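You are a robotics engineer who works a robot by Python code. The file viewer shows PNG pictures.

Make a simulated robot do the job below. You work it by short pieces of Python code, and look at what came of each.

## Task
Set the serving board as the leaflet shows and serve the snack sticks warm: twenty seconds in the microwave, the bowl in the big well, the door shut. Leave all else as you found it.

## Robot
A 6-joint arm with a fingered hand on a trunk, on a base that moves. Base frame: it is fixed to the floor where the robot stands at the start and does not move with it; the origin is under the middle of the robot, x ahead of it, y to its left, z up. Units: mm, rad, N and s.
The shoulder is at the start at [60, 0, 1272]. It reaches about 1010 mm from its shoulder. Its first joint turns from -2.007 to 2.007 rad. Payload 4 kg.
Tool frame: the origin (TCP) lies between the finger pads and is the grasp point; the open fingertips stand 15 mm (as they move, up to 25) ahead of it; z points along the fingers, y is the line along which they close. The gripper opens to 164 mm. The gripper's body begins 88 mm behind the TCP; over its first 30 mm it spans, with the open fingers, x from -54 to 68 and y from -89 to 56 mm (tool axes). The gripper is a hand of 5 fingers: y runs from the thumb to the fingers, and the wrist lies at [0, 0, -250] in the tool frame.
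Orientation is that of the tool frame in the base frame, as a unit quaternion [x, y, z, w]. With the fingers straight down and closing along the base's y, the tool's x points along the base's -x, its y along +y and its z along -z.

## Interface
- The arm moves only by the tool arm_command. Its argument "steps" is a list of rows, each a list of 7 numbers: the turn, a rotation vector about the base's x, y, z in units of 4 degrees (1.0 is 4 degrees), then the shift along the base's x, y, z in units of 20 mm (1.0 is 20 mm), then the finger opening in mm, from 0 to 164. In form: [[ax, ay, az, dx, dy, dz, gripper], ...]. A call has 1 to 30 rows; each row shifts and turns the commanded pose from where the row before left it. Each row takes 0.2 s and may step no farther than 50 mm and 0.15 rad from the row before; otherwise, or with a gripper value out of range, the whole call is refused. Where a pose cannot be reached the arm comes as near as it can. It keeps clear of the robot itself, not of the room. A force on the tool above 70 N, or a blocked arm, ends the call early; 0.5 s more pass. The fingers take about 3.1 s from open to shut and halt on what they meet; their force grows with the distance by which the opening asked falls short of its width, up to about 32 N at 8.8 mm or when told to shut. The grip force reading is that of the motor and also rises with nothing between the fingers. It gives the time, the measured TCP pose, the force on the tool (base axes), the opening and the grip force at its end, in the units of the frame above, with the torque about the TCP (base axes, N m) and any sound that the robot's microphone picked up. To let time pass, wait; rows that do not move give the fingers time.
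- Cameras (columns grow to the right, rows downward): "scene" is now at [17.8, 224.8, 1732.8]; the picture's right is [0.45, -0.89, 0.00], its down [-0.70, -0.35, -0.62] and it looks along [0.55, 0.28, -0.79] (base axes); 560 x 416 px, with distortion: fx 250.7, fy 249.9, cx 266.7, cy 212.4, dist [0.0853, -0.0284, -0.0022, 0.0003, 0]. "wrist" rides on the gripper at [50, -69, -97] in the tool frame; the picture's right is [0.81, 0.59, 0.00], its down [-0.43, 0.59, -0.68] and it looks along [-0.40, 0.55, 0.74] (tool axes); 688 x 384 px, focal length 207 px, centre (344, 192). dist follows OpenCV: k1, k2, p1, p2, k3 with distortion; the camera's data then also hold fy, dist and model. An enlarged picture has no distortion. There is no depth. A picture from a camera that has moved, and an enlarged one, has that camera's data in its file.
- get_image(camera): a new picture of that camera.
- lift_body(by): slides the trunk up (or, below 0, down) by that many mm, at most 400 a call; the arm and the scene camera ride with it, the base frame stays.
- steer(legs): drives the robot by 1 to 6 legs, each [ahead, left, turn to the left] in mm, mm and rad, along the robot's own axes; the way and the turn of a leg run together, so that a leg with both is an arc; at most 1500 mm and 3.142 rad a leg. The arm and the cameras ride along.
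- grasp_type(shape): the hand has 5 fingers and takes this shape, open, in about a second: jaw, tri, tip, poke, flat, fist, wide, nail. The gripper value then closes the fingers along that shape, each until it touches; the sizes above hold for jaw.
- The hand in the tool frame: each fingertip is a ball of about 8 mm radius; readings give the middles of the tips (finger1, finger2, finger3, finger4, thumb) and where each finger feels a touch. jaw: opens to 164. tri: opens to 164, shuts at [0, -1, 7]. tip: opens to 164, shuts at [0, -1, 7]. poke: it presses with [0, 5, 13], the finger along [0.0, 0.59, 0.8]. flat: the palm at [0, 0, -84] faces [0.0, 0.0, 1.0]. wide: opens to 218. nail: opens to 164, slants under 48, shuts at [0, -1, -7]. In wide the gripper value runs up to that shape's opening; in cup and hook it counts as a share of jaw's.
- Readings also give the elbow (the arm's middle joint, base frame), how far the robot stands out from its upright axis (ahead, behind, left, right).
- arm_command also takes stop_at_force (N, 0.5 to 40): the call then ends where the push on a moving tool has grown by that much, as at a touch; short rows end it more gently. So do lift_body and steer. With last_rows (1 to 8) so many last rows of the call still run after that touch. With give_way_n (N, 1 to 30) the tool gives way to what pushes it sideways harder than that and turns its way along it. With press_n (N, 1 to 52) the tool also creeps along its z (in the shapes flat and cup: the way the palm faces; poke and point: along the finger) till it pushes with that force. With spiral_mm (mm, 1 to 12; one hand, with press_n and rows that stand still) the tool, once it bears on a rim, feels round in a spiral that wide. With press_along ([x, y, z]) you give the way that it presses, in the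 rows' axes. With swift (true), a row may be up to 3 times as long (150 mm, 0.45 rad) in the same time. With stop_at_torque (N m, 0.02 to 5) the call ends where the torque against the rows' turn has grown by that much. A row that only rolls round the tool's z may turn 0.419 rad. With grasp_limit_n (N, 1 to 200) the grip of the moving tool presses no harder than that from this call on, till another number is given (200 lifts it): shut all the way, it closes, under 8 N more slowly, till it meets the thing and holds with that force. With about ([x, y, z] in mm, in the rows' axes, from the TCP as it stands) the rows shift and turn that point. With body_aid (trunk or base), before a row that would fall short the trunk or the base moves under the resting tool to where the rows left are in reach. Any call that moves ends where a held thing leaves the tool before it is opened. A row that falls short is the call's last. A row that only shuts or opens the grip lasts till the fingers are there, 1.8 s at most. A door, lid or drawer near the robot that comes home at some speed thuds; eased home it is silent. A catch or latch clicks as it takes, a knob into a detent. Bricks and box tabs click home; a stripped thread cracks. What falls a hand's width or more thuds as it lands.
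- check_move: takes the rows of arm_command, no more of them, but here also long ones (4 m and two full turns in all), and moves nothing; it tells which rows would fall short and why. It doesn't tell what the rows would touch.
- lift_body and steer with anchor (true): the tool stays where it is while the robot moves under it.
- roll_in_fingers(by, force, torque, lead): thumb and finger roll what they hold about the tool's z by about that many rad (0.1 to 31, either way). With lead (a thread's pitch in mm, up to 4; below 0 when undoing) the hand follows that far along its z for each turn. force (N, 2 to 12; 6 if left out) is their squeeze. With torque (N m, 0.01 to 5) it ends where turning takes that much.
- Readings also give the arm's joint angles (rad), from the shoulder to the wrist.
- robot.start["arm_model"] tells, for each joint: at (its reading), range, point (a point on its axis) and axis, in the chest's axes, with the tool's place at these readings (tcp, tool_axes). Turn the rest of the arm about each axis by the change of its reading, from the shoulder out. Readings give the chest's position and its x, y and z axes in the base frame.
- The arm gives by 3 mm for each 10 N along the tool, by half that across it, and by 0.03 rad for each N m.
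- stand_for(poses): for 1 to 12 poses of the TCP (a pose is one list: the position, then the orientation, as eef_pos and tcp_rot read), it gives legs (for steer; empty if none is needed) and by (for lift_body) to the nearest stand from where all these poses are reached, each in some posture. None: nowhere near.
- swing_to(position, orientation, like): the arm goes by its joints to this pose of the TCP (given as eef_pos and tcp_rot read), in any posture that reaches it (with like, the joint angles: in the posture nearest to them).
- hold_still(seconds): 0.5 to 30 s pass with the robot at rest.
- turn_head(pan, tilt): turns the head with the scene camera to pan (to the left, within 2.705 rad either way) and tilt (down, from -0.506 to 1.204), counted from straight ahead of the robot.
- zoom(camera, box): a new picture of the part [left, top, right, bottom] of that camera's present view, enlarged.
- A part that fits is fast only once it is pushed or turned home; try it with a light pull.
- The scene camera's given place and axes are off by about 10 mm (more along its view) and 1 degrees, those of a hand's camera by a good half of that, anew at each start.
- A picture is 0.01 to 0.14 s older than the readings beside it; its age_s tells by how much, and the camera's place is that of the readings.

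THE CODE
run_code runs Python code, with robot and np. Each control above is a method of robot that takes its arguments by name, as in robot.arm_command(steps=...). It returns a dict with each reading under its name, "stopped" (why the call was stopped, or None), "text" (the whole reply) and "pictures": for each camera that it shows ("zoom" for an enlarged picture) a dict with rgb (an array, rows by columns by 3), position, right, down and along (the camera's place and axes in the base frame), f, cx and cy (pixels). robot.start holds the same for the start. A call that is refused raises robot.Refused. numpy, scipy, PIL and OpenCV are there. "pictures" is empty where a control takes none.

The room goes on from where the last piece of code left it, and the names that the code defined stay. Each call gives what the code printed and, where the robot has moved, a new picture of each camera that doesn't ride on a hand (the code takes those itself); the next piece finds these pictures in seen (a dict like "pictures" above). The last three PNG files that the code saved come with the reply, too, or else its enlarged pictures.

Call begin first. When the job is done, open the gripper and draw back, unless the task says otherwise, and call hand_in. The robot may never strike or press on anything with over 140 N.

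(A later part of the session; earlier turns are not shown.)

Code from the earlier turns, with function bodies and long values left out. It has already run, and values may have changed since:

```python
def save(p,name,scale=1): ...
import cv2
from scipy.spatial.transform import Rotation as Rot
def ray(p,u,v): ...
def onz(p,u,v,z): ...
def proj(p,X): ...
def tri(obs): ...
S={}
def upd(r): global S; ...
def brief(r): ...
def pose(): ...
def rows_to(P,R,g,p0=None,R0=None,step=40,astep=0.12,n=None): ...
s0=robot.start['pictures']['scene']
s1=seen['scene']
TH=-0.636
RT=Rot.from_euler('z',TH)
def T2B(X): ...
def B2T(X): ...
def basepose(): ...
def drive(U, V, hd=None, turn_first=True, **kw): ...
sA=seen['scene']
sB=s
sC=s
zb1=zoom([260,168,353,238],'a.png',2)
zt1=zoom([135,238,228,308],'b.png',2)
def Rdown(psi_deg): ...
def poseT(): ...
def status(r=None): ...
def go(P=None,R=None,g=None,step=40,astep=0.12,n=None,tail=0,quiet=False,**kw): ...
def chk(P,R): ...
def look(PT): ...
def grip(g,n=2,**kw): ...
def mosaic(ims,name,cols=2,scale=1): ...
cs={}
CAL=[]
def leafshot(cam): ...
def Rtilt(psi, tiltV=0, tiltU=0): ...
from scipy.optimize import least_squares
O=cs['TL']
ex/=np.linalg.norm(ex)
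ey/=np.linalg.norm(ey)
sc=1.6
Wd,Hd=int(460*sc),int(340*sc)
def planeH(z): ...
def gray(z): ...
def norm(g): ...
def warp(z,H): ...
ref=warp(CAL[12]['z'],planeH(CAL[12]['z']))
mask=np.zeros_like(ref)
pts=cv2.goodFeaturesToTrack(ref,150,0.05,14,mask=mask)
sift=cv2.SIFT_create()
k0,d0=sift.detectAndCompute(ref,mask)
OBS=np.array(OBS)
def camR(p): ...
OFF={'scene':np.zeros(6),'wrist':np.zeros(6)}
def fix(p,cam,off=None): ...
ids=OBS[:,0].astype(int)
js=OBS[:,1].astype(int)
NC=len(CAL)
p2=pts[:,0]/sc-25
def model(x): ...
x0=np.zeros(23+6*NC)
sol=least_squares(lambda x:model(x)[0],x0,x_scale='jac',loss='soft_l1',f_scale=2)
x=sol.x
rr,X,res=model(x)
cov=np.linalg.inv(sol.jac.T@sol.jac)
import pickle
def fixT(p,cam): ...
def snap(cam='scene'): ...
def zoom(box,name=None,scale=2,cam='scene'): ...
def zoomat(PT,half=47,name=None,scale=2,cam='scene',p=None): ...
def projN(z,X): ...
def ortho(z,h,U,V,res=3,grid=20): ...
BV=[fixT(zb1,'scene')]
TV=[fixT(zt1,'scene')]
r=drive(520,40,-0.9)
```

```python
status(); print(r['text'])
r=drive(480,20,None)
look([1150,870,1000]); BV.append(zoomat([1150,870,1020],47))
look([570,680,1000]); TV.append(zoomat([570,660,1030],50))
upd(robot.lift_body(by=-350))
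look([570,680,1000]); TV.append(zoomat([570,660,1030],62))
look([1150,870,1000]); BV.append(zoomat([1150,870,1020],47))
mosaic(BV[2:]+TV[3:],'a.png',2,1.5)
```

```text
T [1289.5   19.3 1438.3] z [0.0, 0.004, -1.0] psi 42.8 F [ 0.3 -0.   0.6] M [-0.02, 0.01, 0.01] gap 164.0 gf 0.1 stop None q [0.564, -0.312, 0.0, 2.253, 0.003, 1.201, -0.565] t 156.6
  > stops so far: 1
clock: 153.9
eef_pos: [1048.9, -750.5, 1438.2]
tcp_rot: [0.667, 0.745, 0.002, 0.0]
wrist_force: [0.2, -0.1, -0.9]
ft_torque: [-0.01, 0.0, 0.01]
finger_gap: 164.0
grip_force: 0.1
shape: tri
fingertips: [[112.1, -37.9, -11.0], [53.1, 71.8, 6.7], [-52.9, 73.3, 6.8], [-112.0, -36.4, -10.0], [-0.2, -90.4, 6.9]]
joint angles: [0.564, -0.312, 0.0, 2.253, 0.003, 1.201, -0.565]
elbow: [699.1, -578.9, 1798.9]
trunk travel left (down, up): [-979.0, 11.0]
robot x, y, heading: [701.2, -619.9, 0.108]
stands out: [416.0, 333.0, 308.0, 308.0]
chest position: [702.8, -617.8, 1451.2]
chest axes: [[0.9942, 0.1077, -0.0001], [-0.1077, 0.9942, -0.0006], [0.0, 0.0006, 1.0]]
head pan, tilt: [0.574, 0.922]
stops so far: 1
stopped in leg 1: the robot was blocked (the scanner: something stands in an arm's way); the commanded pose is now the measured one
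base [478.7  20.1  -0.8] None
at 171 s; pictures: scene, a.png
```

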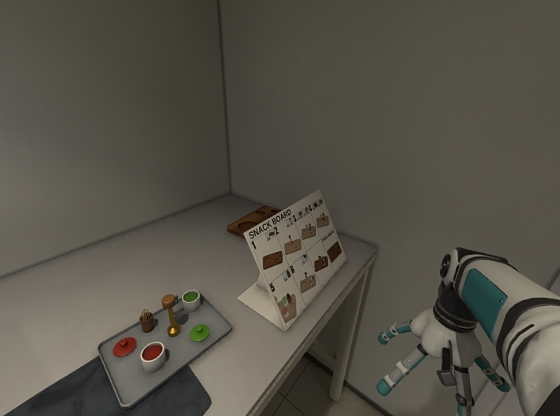

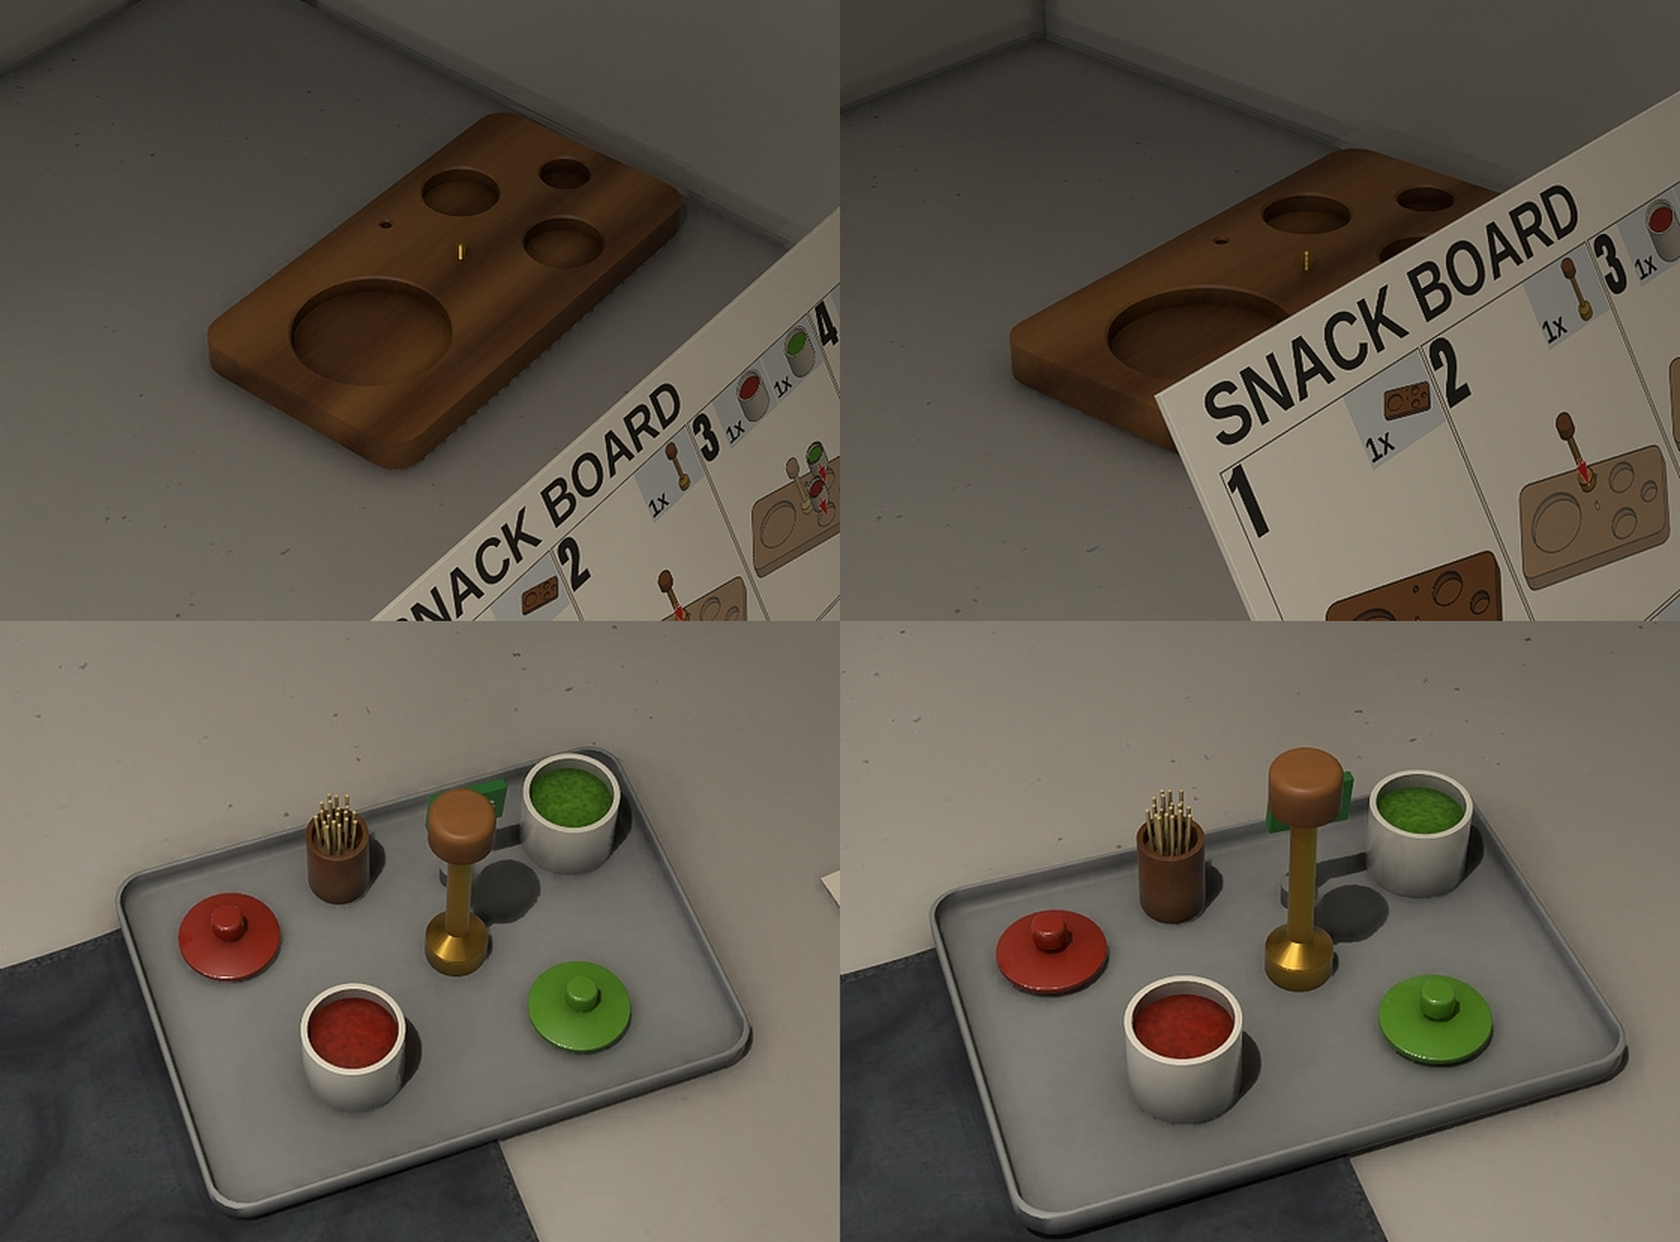

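```python
def triS(views,pts,s=1.5): 
    return tri([(v,(a+0.5)/s-0.5,(b+0.5)/s-0.5) for v,(a,b) in zip(views,pts)])
print('hole',triS(BV,[(365,214),(450,201),(385,224),(381,241)]))
print('studtop',triS(BV,[(418,266),(505,249),(462,245),(468,252)]))
print('studbase',triS(BV,[(415,281),(504,264),(462,258),(468,270)]))
tv=[TV[1],TV[3],TV[4]]
print('redknob',triS(tv,[(302,222),(227,296),(209,302)]))
print('greenknob',triS(tv,[(513,429),(582,368),(598,369)]))
print('handle',triS(tv,[(465,210),(463,191),(466,144)]))
print('redpot',triS(tv,[(305,341),(353,405),(343,398)]))
print('greenpot',triS(tv,[(627,281),(571,169),(581,181)]))
h=triS(BV,[(365,214),(450,201),(385,224),(381,241)])[0][2]
mosaic([ortho(BV[1],h,(940,1400),(720,980)),ortho(BV[2],h,(940,1400),(720,980))],'a.png',1)
```

```text
hole (array([1206.9,  951.2, 1011.9]), [0.4, 0.2, 0.3, 0.4])
studtop (array([1213.8,  890.5, 1023. ]), [0.5, 0.7, 0.9, 0.1])
studbase (array([1213. ,  889.7, 1012.2]), [0.3, 0.5, 0.4, 0.2])
redknob (array([ 488.8,  715.7, 1018. ]), [0.8, 0.1, 0.7])
greenknob (array([ 632.4,  603.7, 1016.8]), [0.9, 1.2, 0.5])
handle (array([ 593. ,  661.3, 1118.8]), [0.3, 0.4, 0.7])
redpot (array([ 516.6,  622.2, 1035.7]), [0.1, 0.3, 0.3])
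greenpot (array([ 675.7,  700.8, 1035. ]), [0.1, 0.2, 0.1])
at 171 s; pictures: a.png
```

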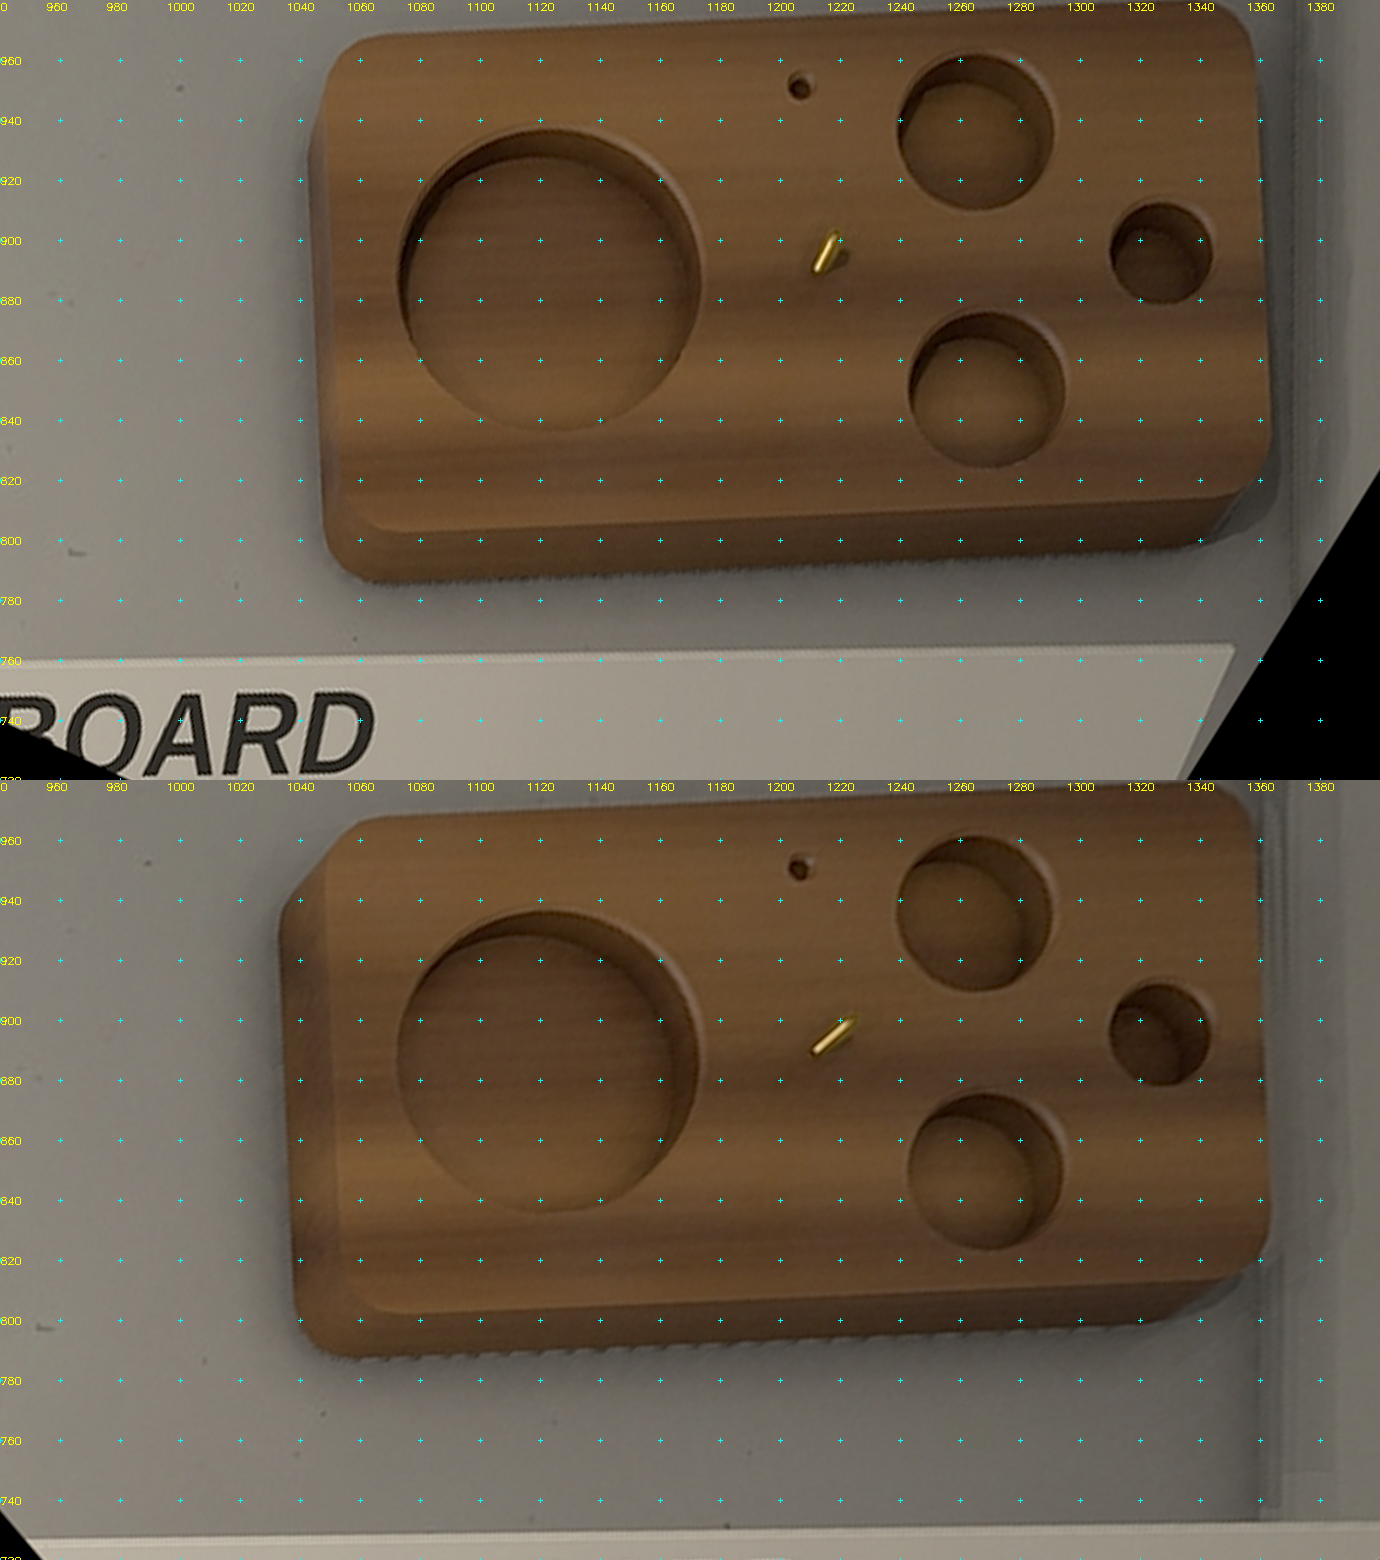

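```python
def poseB(P,R): return list(map(float,T2B(P)))+list(map(float,(RT*R).as_quat()))
def standfor(lst):
    r=robot.stand_for(poses=[poseB(P,R) for P,R in lst]); 
    print(r['text'])
    legs=r.get('legs')
    if legs is not None:
        x,y,h=S['robot x, y, heading']
        for a,l,t in legs:
            hm=h+t/2; k=np.sinc(t/2/np.pi)
            x+=k*(a*np.cos(hm)-l*np.sin(hm)); y+=k*(a*np.sin(hm)+l*np.cos(hm)); h+=t
        print('->',B2T([x,y,0])[:2],round(h-TH-np.pi/2,2),r.get('by'))
    return r
standfor([([1213,890,1110],Rdown(90))])
standfor([([1207,951,1075],Rdown(90)),([1327,895,1050],Rdown(90)),([1265,936,1040],Rdown(90)),([1213,890,1160],Rdown(90))])
upd(robot.lift_body(by=200))
go([950,100,1200],Rdown(42.8))
go([950,100,1200],Rdown(42.8+150))
w=snap('wrist'); save(w,'a.png',2)
```

```text
legs: [[450.0, 0.0, 0.0], [0.0, 0.0, 0.524]]
by: 300.0
-> [809.2 325.5] -0.3 300.0
legs: [[525.0, -75.0, 0.0], [0.0, 0.0, 1.047]]
by: 300.0
-> [915.2 321.3] 0.22 300.0
T [ 952.4   99.  1200.4] z [-0.002, -0.004, -1.0] psi 42.6 F [-0.2 -0.2  0.4] M [-0.04, -0.01, 0.0] gap 164.0 gf 0.0 stop None q [0.66, 0.096, 0.0, 2.075, -0.003, 0.972, -0.649] t 175.0
  > joints allow a turn about the tool's z of: [3.665, -2.269]
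  > stops so far: 1
T [ 947.5  100.6 1200.7] z [-0.006, -0.017, -1.0] psi 178.9 F [ 0.2 -0.3 -0.6] M [0.03, -0.0, -0.02] gap 164.0 gf 0.2 stop None q [0.646, 0.086, 0.0, 2.086, -0.019, 0.974, -3.007] t 180.1
  > out of reach, approached as far as the arm can: row 21 (row 21: joint 6 at its end (1 is at the shoulder); short by 2.0 mm and 0.122 rad)
  > joints allow a turn about the tool's z of: [5.934, 0.0]
  > stops so far: 1
at 180 s; pictures: scene, a.png
```

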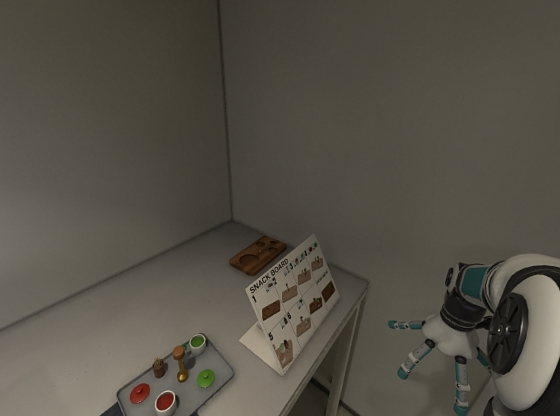

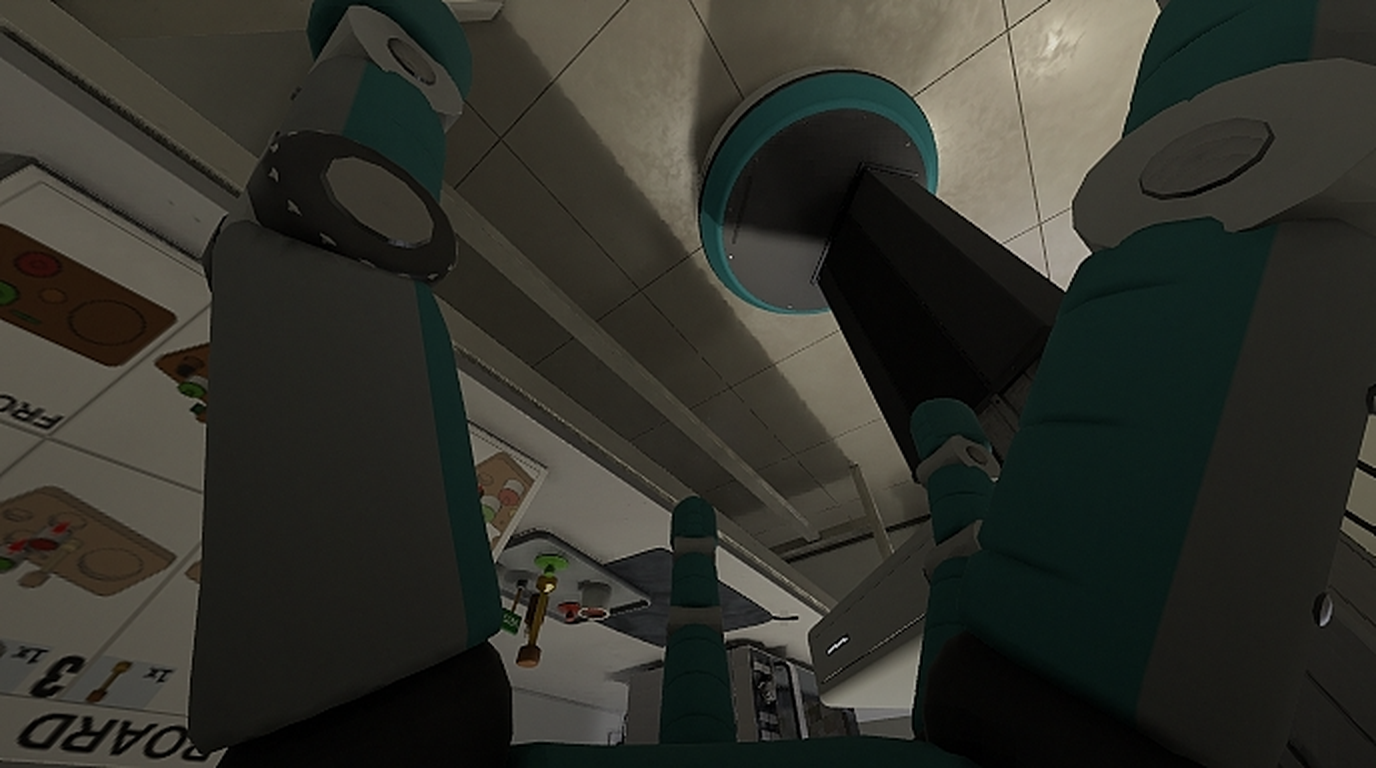

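```python
w1=w
go([900,-150,1130],Rtilt(160,0,-15)); w2=snap('wrist')
go([960,150,1050],Rtilt(180,0,-15)); 
go([960,150,1050],Rtilt(180,0,-15)); w3=snap('wrist')
def br(p,g=0.6): return np.clip(255*(np.asarray(p['rgb'])/255.)**g,0,255).astype(np.uint8)
mosaic([br(w2),br(w3)],'a.png',1,2)
print(S['chest position'],basepose())
```

```text
T [ 940.4   65.4 1191.6] z [-0.043, -0.028, -0.999] psi 175.2 F [0.7 0.8 0.8] M [-0.02, -0.03, -0.02] gap 164.0 gf 0.0 stop None q [0.721, 0.103, 0.0, 2.093, -0.033, 0.99, -3.012] t 180.9
  > out of reach, approached as far as the arm can: row 2 (row 2: joint 6 at its end (1 is at the shoulder); short by 40.0 mm and 0.052 rad)
  > joints allow a turn about the tool's z of: [5.934, 0.0]
  > stops so far: 1
T [ 961.1  152.9 1048.5] z [-0.255, -0.001, -0.967] psi -179.7 F [-0.4 -1.  -0.1] M [-0.03, 0.04, 0.04] gap 164.0 gf 0.1 stop None q [0.567, 0.555, 0.0, 1.897, 0.056, 0.944, -3.002] t 182.4
  > joints allow a turn about the tool's z of: [5.934, 0.0]
  > stops so far: 1
T [ 960.1  149.4 1049.3] z [-0.255, 0.001, -0.967] psi 179.8 F [0.1 0.5 0.3] M [0.03, 0.02, -0.01] gap 164.0 gf 0.1 stop None q [0.574, 0.55, 0.0, 1.901, 0.058, 0.944, -3.0] t 183.0
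  > joints allow a turn about the tool's z of: [5.934, 0.0]
  > stops so far: 1
[400.8, -271.0, 1298.5] (np.float64(478.68386225743404), np.float64(20.049938012520048), -0.8247963267948966)
at 183 s; pictures: scene, a.png
```

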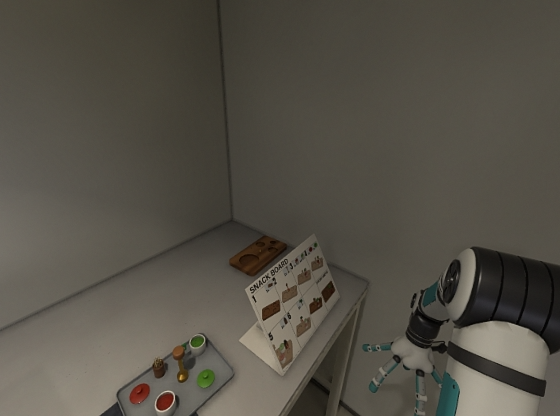

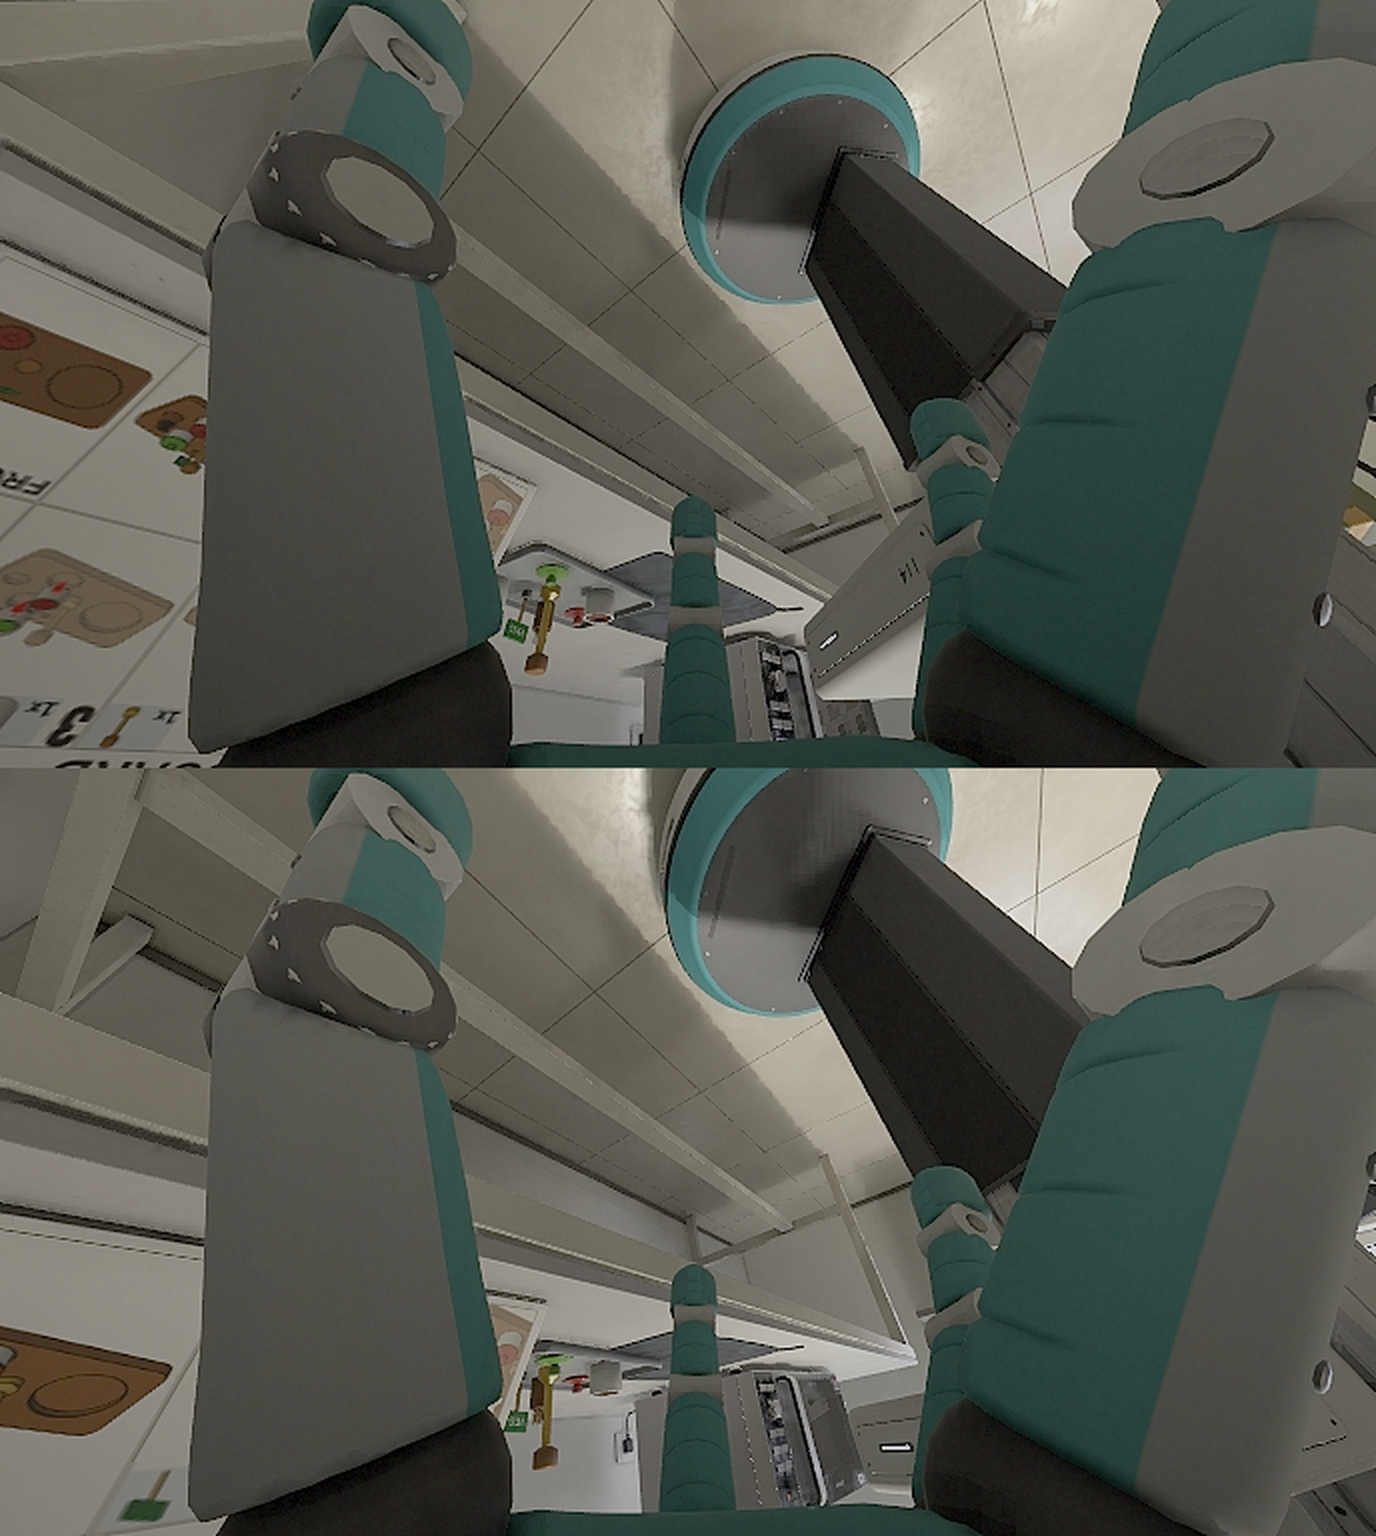

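```python
def T2robot(X):
    x,y,h=S['robot x, y, heading']; d=T2B(X)-[x,y,0]; return Rot.from_euler('z',-h).apply(d)
for nm,pp in dict(colR=[(864,165),(840,150),(868,827-768)],colL=[(815,280),(800,272),(803,980-768)],colback=[(922,177),(897,153),(930,843-768)],led=[(838,643),(828,640),(896,1447-768)],strut=[(818,533),(829,522),(790,1225-768)]).items():
    X,e=triS([w1,w2,w3],pp,2); print(nm,T2robot(X),X,e)
for nm,pp in dict(platBL=[(808,635),(804,630)],platTL=[(821,703),(818,697)]).items():
    X,e=triS([w1,w2],pp,2); print(nm,T2robot(X),e)
# platform from earlier scene pictures
for z in (1250,1280,1300,1320):
    print(z,[np.round(Rot.from_euler('z',-(TH+np.pi/2-0.2)).apply(T2B(onz(fixT(sC,'scene'),u,v,z)-[899.9,15.2,0]))) for u,v in ((238,350),)], [np.round(T2B(onz(fixT(s0,'scene'),u,v,z-180))) for u,v in ((297,336),(440,413))])
```

```text
colR [ -44.1 -151.4  236.1] [ 549.1 -121.1  236.1] [3.9, 3.0, 2.0]
colL [-15.5 121.4 302.9] [384.9  98.7 302.9] [3.6, 2.9, 1.0]
colback [-180.6 -155.5  246.1] [ 451.6 -216.8  246.1] [9.5, 9.1, 2.5]
led [ 170.1  124.7 1152.3] [ 518.9  227.1 1152.3] [1.2, 1.1, 0.2]
strut [-588.9 1466.5  264.5] [-949.1  697.3  264.5] [8.4, 8.5, 3.4]
platBL [ 158.2  218.1 1116. ] [1.3, 1.3]
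platTL [ 162.8  210.2 1187.9] [1.1, 1.1]
1250 [array([ 192.,  216., 1250.])] [array([ 187.,  211., 1070.]), array([ 189., -101., 1070.])]
1280 [array([ 184.,  214., 1280.])] [array([ 179.,  212., 1100.]), array([ 180.,  -87., 1100.])]
1300 [array([ 179.,  213., 1300.])] [array([ 174.,  212., 1120.]), array([ 175.,  -78., 1120.])]
1320 [array([ 174.,  211., 1320.])] [array([ 169.,  212., 1140.]), array([ 170.,  -68., 1140.])]
at 183 s; pictures: none, as the robot has not moved
```

```python
go([880,250,1230],Rdown(70))
upd(robot.lift_body(by=float(1455-S['chest position'][2]))); status()
r=drive(479,20,0.55)
status()
r=drive(930,100,0.15,turn_first=False)
status()
look([900,700,1000])
```

```text
T [ 878.8  251.9 1230.6] z [-0.005, 0.005, -1.0] psi 70.0 F [ 0.2 -0.2  0.3] M [-0.02, -0.01, -0.01] gap 164.0 gf 0.1 stop None q [0.262, -0.017, 0.0, 2.117, 0.007, 1.042, -0.737] t 187.3
  > joints allow a turn about the tool's z of: [3.665, -2.269]
  > stops so far: 1
T [ 879.9  251.3 1387.5] z [-0.005, 0.005, -1.0] psi 70.1 F [ 0.1 -0.2  0.3] M [0.01, -0.0, 0.0] gap 164.0 gf 0.1 stop None q [0.264, -0.016, 0.0, 2.119, 0.007, 1.038, -0.738] t 189.8
  > stops so far: 1
base [482.   18.5   0.6] None
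T [ 327.5  453.  1389.5] z [-0.004, -0.002, -1.0] psi 149.4 F [ 0.4  0.1 -0.2] M [-0.01, -0.01, 0.02] gap 164.0 gf 0.0 stop None q [0.264, -0.016, 0.0, 2.119, 0.007, 1.04, -0.738] t 193.4
  > stops so far: 1
base [924.9  97.5   0.2] None
T [ 952.   559.1 1388.6] z [-0.008, -0.003, -1.0] psi 126.1 F [1.  0.6 0. ] M [0.02, 0.03, 0.01] gap 164.0 gf 0.1 stop None q [0.265, -0.016, 0.0, 2.117, 0.009, 1.04, -0.74] t 197.7
  > stops so far: 1
at 199 s; pictures: scene
```

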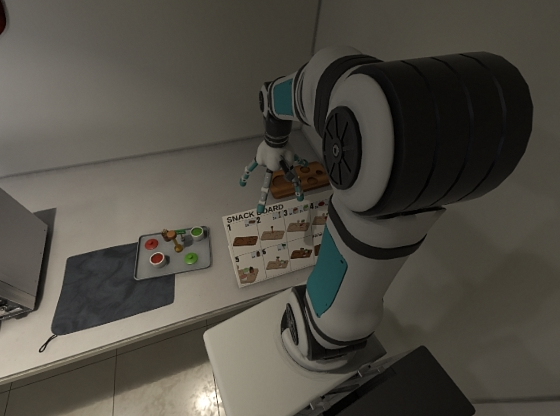

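```python
r=drive(930,285,0.0,stop_at_force=15)
status(); print(S['chest position'])
go([1120,850,1330],Rdown(90))
go([1150,860,1160],Rdown(75),tail=2)
look([1200,890,1012])
w=snap('wrist'); save(w,'a.png',2)
zs=zoomat([1213,890,1020],57,'b.png',2,'wrist',w)
```

```text
base [924.9 286.8   0. ] None
T [1027.4  735.1 1387.7] z [-0.007, 0.0, -1.0] psi 117.2 F [0.  0.8 0.3] M [-0.02, -0.0, 0.01] gap 164.0 gf 0.0 stop None q [0.264, -0.016, 0.0, 2.119, 0.007, 1.04, -0.738] t 204.9
  > stops so far: 1
[917.5, -319.8, 1456.9]
T [1119.   850.1 1331.2] z [0.003, -0.001, -1.0] psi 90.1 F [1.  0.1 0.1] M [-0.0, -0.01, 0.01] gap 164.0 gf 0.1 stop None q [0.367, 0.405, 0.0, 1.73, -0.003, 1.005, -0.365] t 206.8
  > joints allow a turn about the tool's z of: [3.316, -2.618]
  > stops so far: 1
T [1153.8  859.6 1162.2] z [-0.003, 0.004, -1.0] psi 75.0 F [-0.7 -1.  -0.6] M [0.02, -0.01, 0.02] gap 164.0 gf 0.1 stop None q [0.419, 0.731, 0.0, 1.696, 0.005, 0.709, -0.157] t 209.2
  > mean force: [0.02, 0.05, -0.18]
  > joints allow a turn about the tool's z of: [3.142, -2.793]
  > stops so far: 1
at 210 s; pictures: scene, a.png, b.png
```

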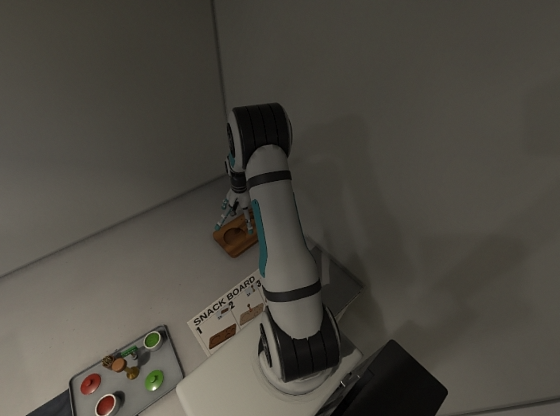

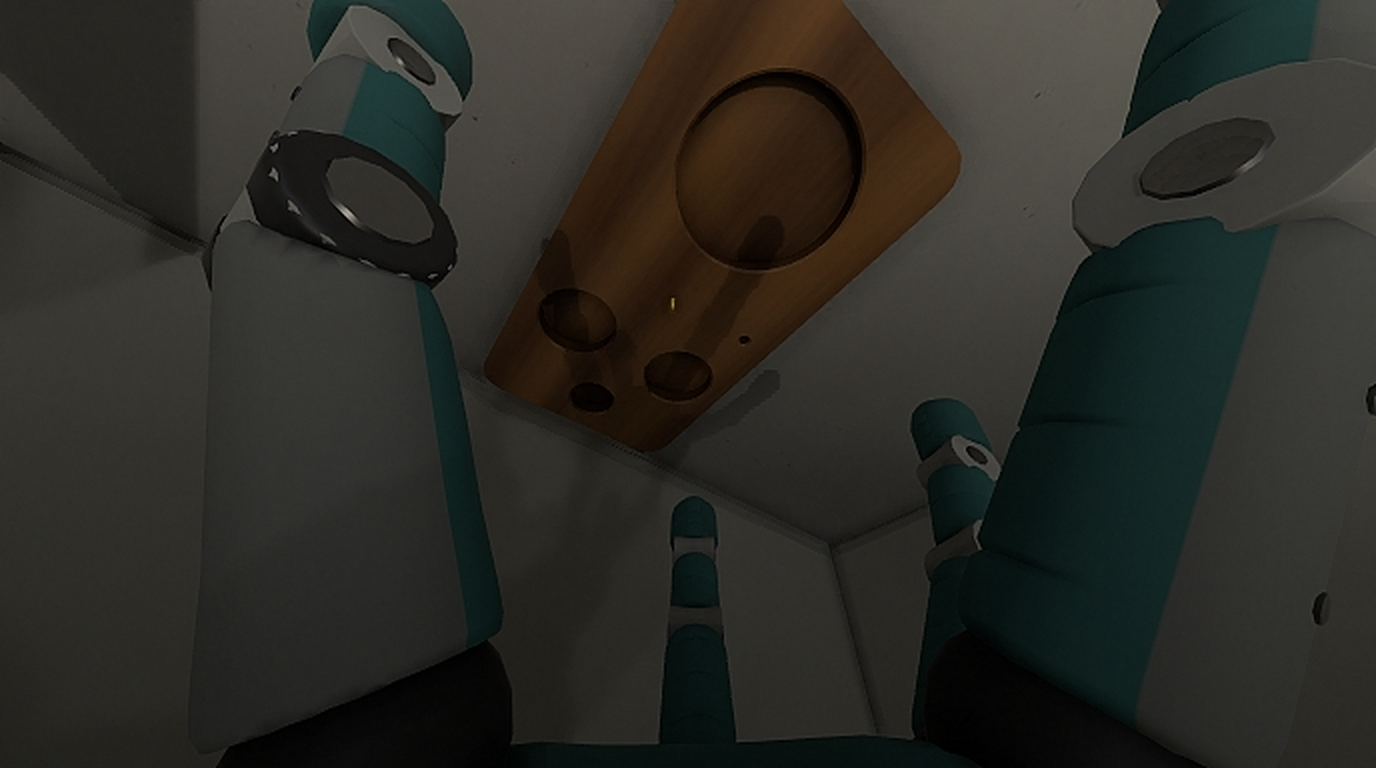

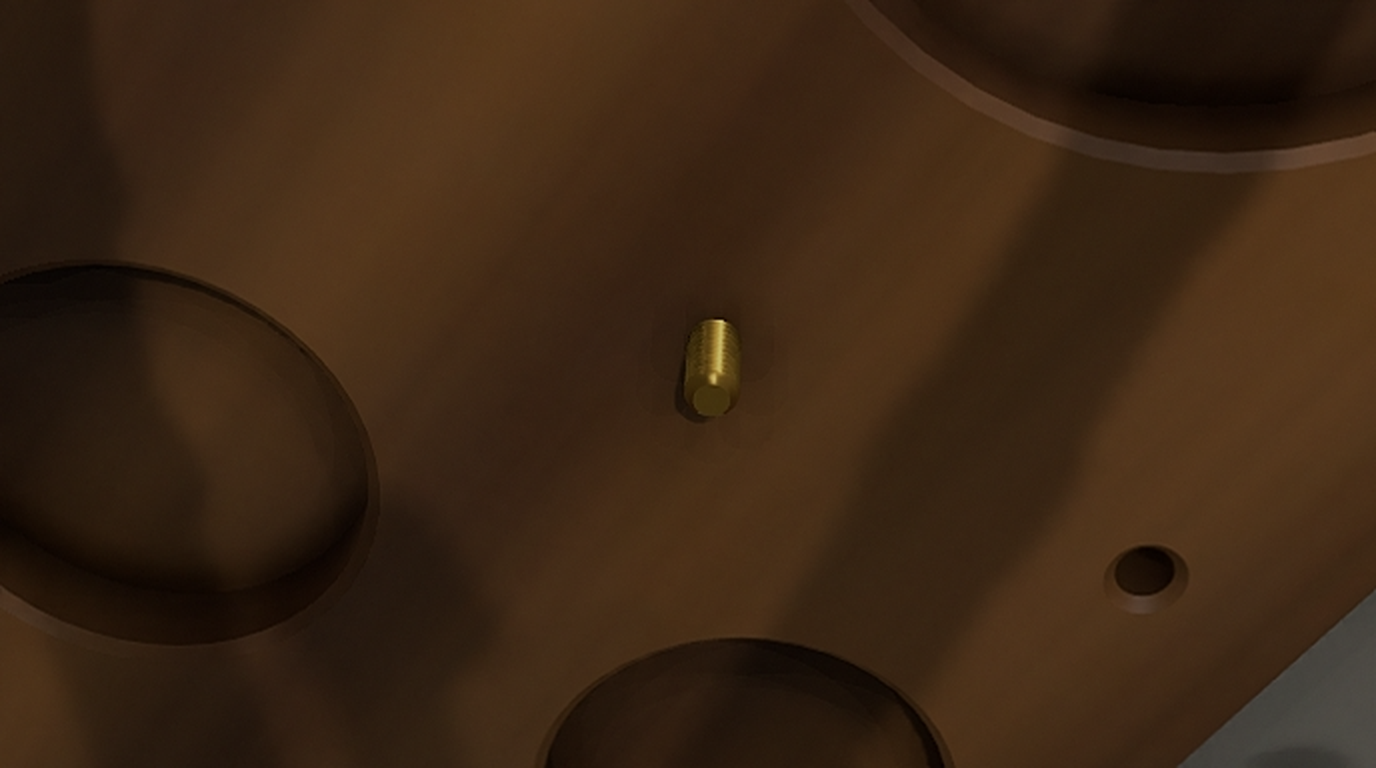

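```python
L=[]
for pic,uv in ((sA,(300,70)),(sB,(270,85)),(s1,(259,60)),(sC,(319,76))):
    q=fixT(pic,'scene'); g=cv2.GaussianBlur(gray(pic).astype(np.float32),(1,15),0)
    row=g[uv[1],uv[0]-5:uv[0]+6]; u=uv[0]-5+int(np.argmin(row)); o,d=ray(q,u,uv[1]); L.append((o[:2],d[:2]/np.linalg.norm(d[:2]))); print(u,uv)
A=sum(np.eye(2)-np.outer(d,d) for o,d in L); b=sum((np.eye(2)-np.outer(d,d))@o for o,d in L); print('corner',np.linalg.solve(A,b))
print('stud top via wrist',onz(zs,711/2,399/2,1023.5),'hole',onz(zs,1146/2,578/2,1012))
go([1165,865,1060],Rdown(70),tail=2)
w=snap('wrist'); zs2=zoomat([1213,890,1020],57,'b.png',2,'wrist',w)
```

```text
299 (300, 70)
268 (270, 85)
258 (259, 60)
318 (319, 76)
corner [1391.1 1302. ]
stud top via wrist [1211.1  891.8 1023.5] hole [1204.   951.6 1012. ]
T [1163.2  868.4 1056.9] z [0.0, 0.0, -1.0] psi 69.9 F [ 0.1 -0.2 -0.6] M [-0.0, 0.04, -0.03] gap 164.0 gf 0.1 stop None q [0.429, 0.972, 0.0, 1.581, 0.0, 0.586, -0.075] t 211.5
  > mean force: [0.18, 0.32, -0.11]
  > joints allow a turn about the tool's z of: [2.967, -2.793]
  > stops so far: 1
at 212 s; pictures: scene, b.png
```

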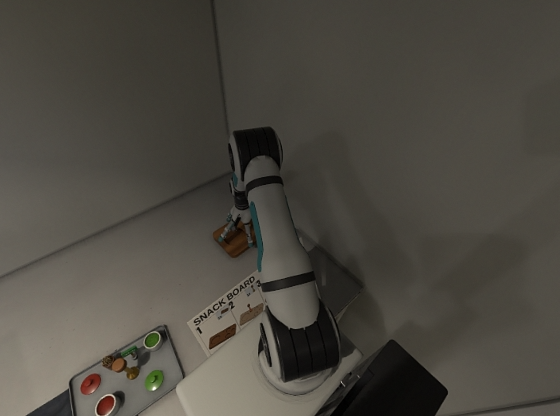

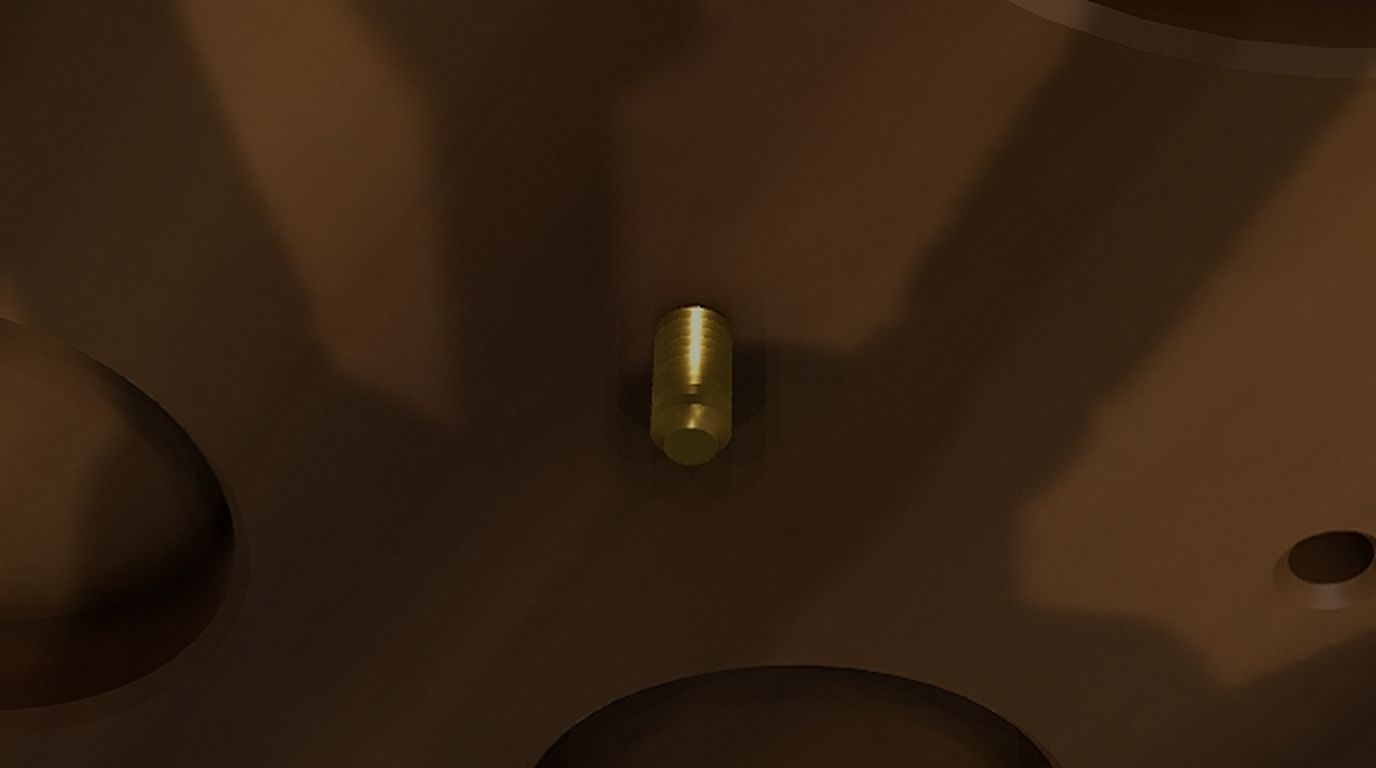

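```python
go([1150,860,1200],Rdown(90))
go([800,850,1300],Rdown(110))
r=drive(925,275,-0.55,turn_first=False,anchor=True)
status()
go([1180,880,1180],Rdown(90),tail=1)
look([1200,890,1012])
zq=zoomat([1213,890,1060],60,'a.png',2)
```

```text
T [1149.3  860.4 1198.6] z [0.001, 0.004, -1.0] psi 90.0 F [-1.2 -0.5 -0.3] M [0.0, 0.03, 0.02] gap 164.0 gf 0.1 stop None q [0.412, 0.654, 0.0, 1.714, 0.002, 0.77, -0.412] t 212.9
  > joints allow a turn about the tool's z of: [3.316, -2.618]
  > stops so far: 1
T [ 799.7  847.6 1300.6] z [0.002, -0.008, -1.0] psi 109.9 F [ 0.  -0.2  0.3] M [-0.01, 0.0, 0.0] gap 164.0 gf 0.0 stop None q [-0.243, 0.396, 0.0, 1.833, 0.0, 0.918, -0.101] t 215.9
  > joints allow a turn about the tool's z of: [2.967, -2.793]
  > stops so far: 1
base [926.6 274.1  -0.6] None
T [ 805.   847.7 1300.7] z [-0.001, -0.007, -1.0] psi 109.8 F [ 0.1 -0.4 -0.5] M [-0.02, 0.04, -0.02] gap 164.0 gf 0.1 stop None q [-0.838, 0.461, 0.0, 1.731, 0.003, 0.955, -0.065] t 221.4
  > stops so far: 1
T [1179.6  881.5 1179.6] z [-0.001, 0.002, -1.0] psi 90.1 F [-0.  -1.  -0.1] M [0.03, 0.01, 0.01] gap 164.0 gf 0.0 stop None q [-0.173, 0.775, 0.0, 1.557, 0.003, 0.808, -0.384] t 224.2
  > joints allow a turn about the tool's z of: [3.316, -2.618]
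  > stops so far: 1
at 226 s; pictures: scene, a.png
```

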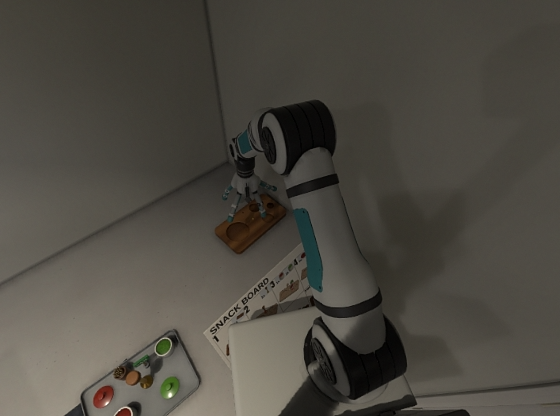

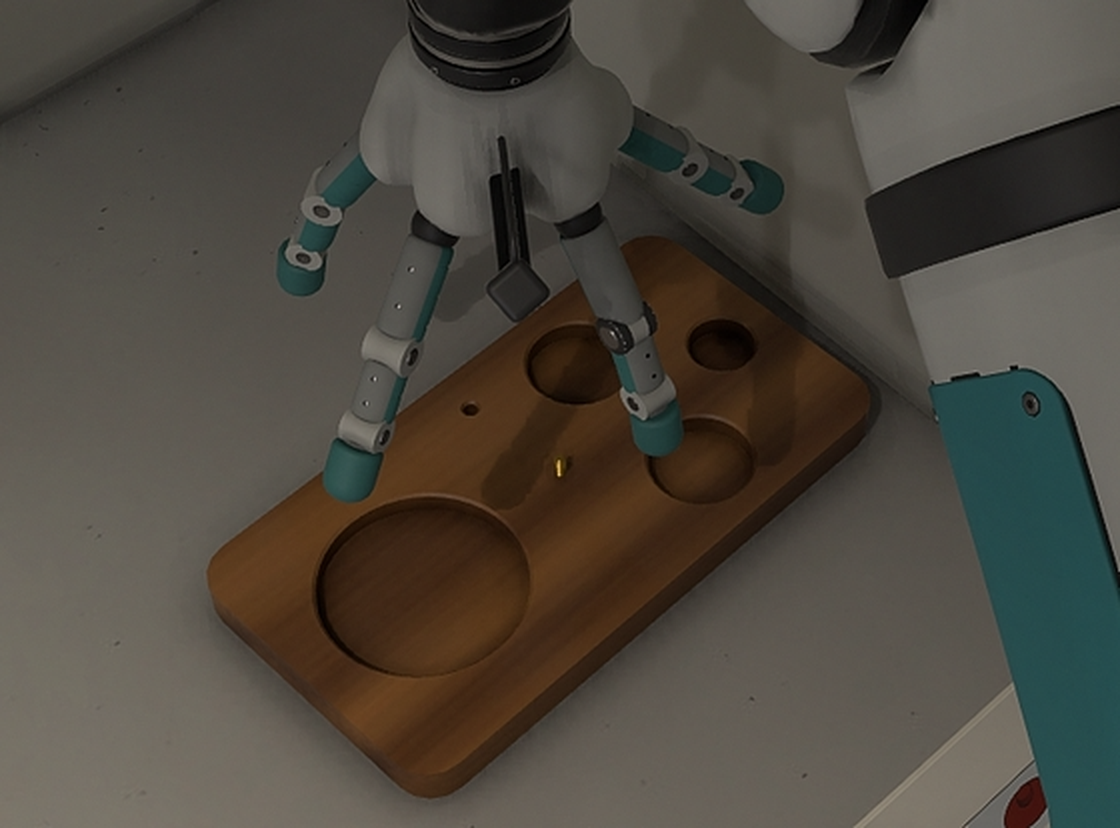

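```python
upd(robot.grasp_type(shape='tip'))
go([800,860,1260],Rdown(120))
go([600,760,1260],Rdown(150))
go([593,661,1220],Rdown(150),tail=2)
wa=snap('wrist'); za=zoomat([593,661,1040],150,'a.png',2,'wrist',wa)
go([593,661,1220],Rdown(250),tail=2)
wb=snap('wrist'); zb=zoomat([593,661,1040],150,'b.png',2,'wrist',wb)
look([593,661,1040])
```

```text
T [ 799.6  858.2 1258.7] z [-0.0, -0.007, -1.0] psi 119.8 F [-0.4  0.3 -0.7] M [0.02, 0.01, 0.0] gap 164.0 gf 0.1 stop None q [-0.843, 0.546, 0.0, 1.714, 0.0, 0.885, -0.232] t 229.0
  > joints allow a turn about the tool's z of: [3.142, -2.793]
  > stops so far: 1
T [ 598.   761.  1260.2] z [-0.003, 0.003, -1.0] psi 150.3 F [-0.6  0.4 -0.1] M [-0.0, -0.01, 0.03] gap 164.0 gf 0.0 stop None q [-1.244, 0.559, 0.0, 1.689, 0.0, 0.887, -0.361] t 230.8
  > joints allow a turn about the tool's z of: [3.316, -2.618]
  > stops so far: 1
T [ 596.2  661.6 1222.2] z [-0.002, 0.004, -1.0] psi 149.6 F [ 0.6  0.6 -0.7] M [0.02, -0.03, -0.01] gap 164.0 gf 0.0 stop None q [-1.377, 0.471, 0.0, 1.958, -0.003, 0.703, -0.215] t 232.8
  > mean force: [-0.1, -0.1, -0.32]
  > joints allow a turn about the tool's z of: [3.142, -2.793]
  > stops so far: 1
T [ 592.3  659.7 1220. ] z [0.0, -0.0, -1.0] psi -109.9 F [-0.4 -0.   0.8] M [-0.0, -0.01, -0.02] gap 164.0 gf 0.0 stop None q [-1.384, 0.485, 0.0, 1.943, 0.0, 0.712, -1.965] t 236.5
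  > mean force: [0.3, -0.18, -0.23]
  > joints allow a turn about the tool's z of: [4.887, -1.047]
  > stops so far: 1
at 238 s; pictures: scene, a.png, b.png
```

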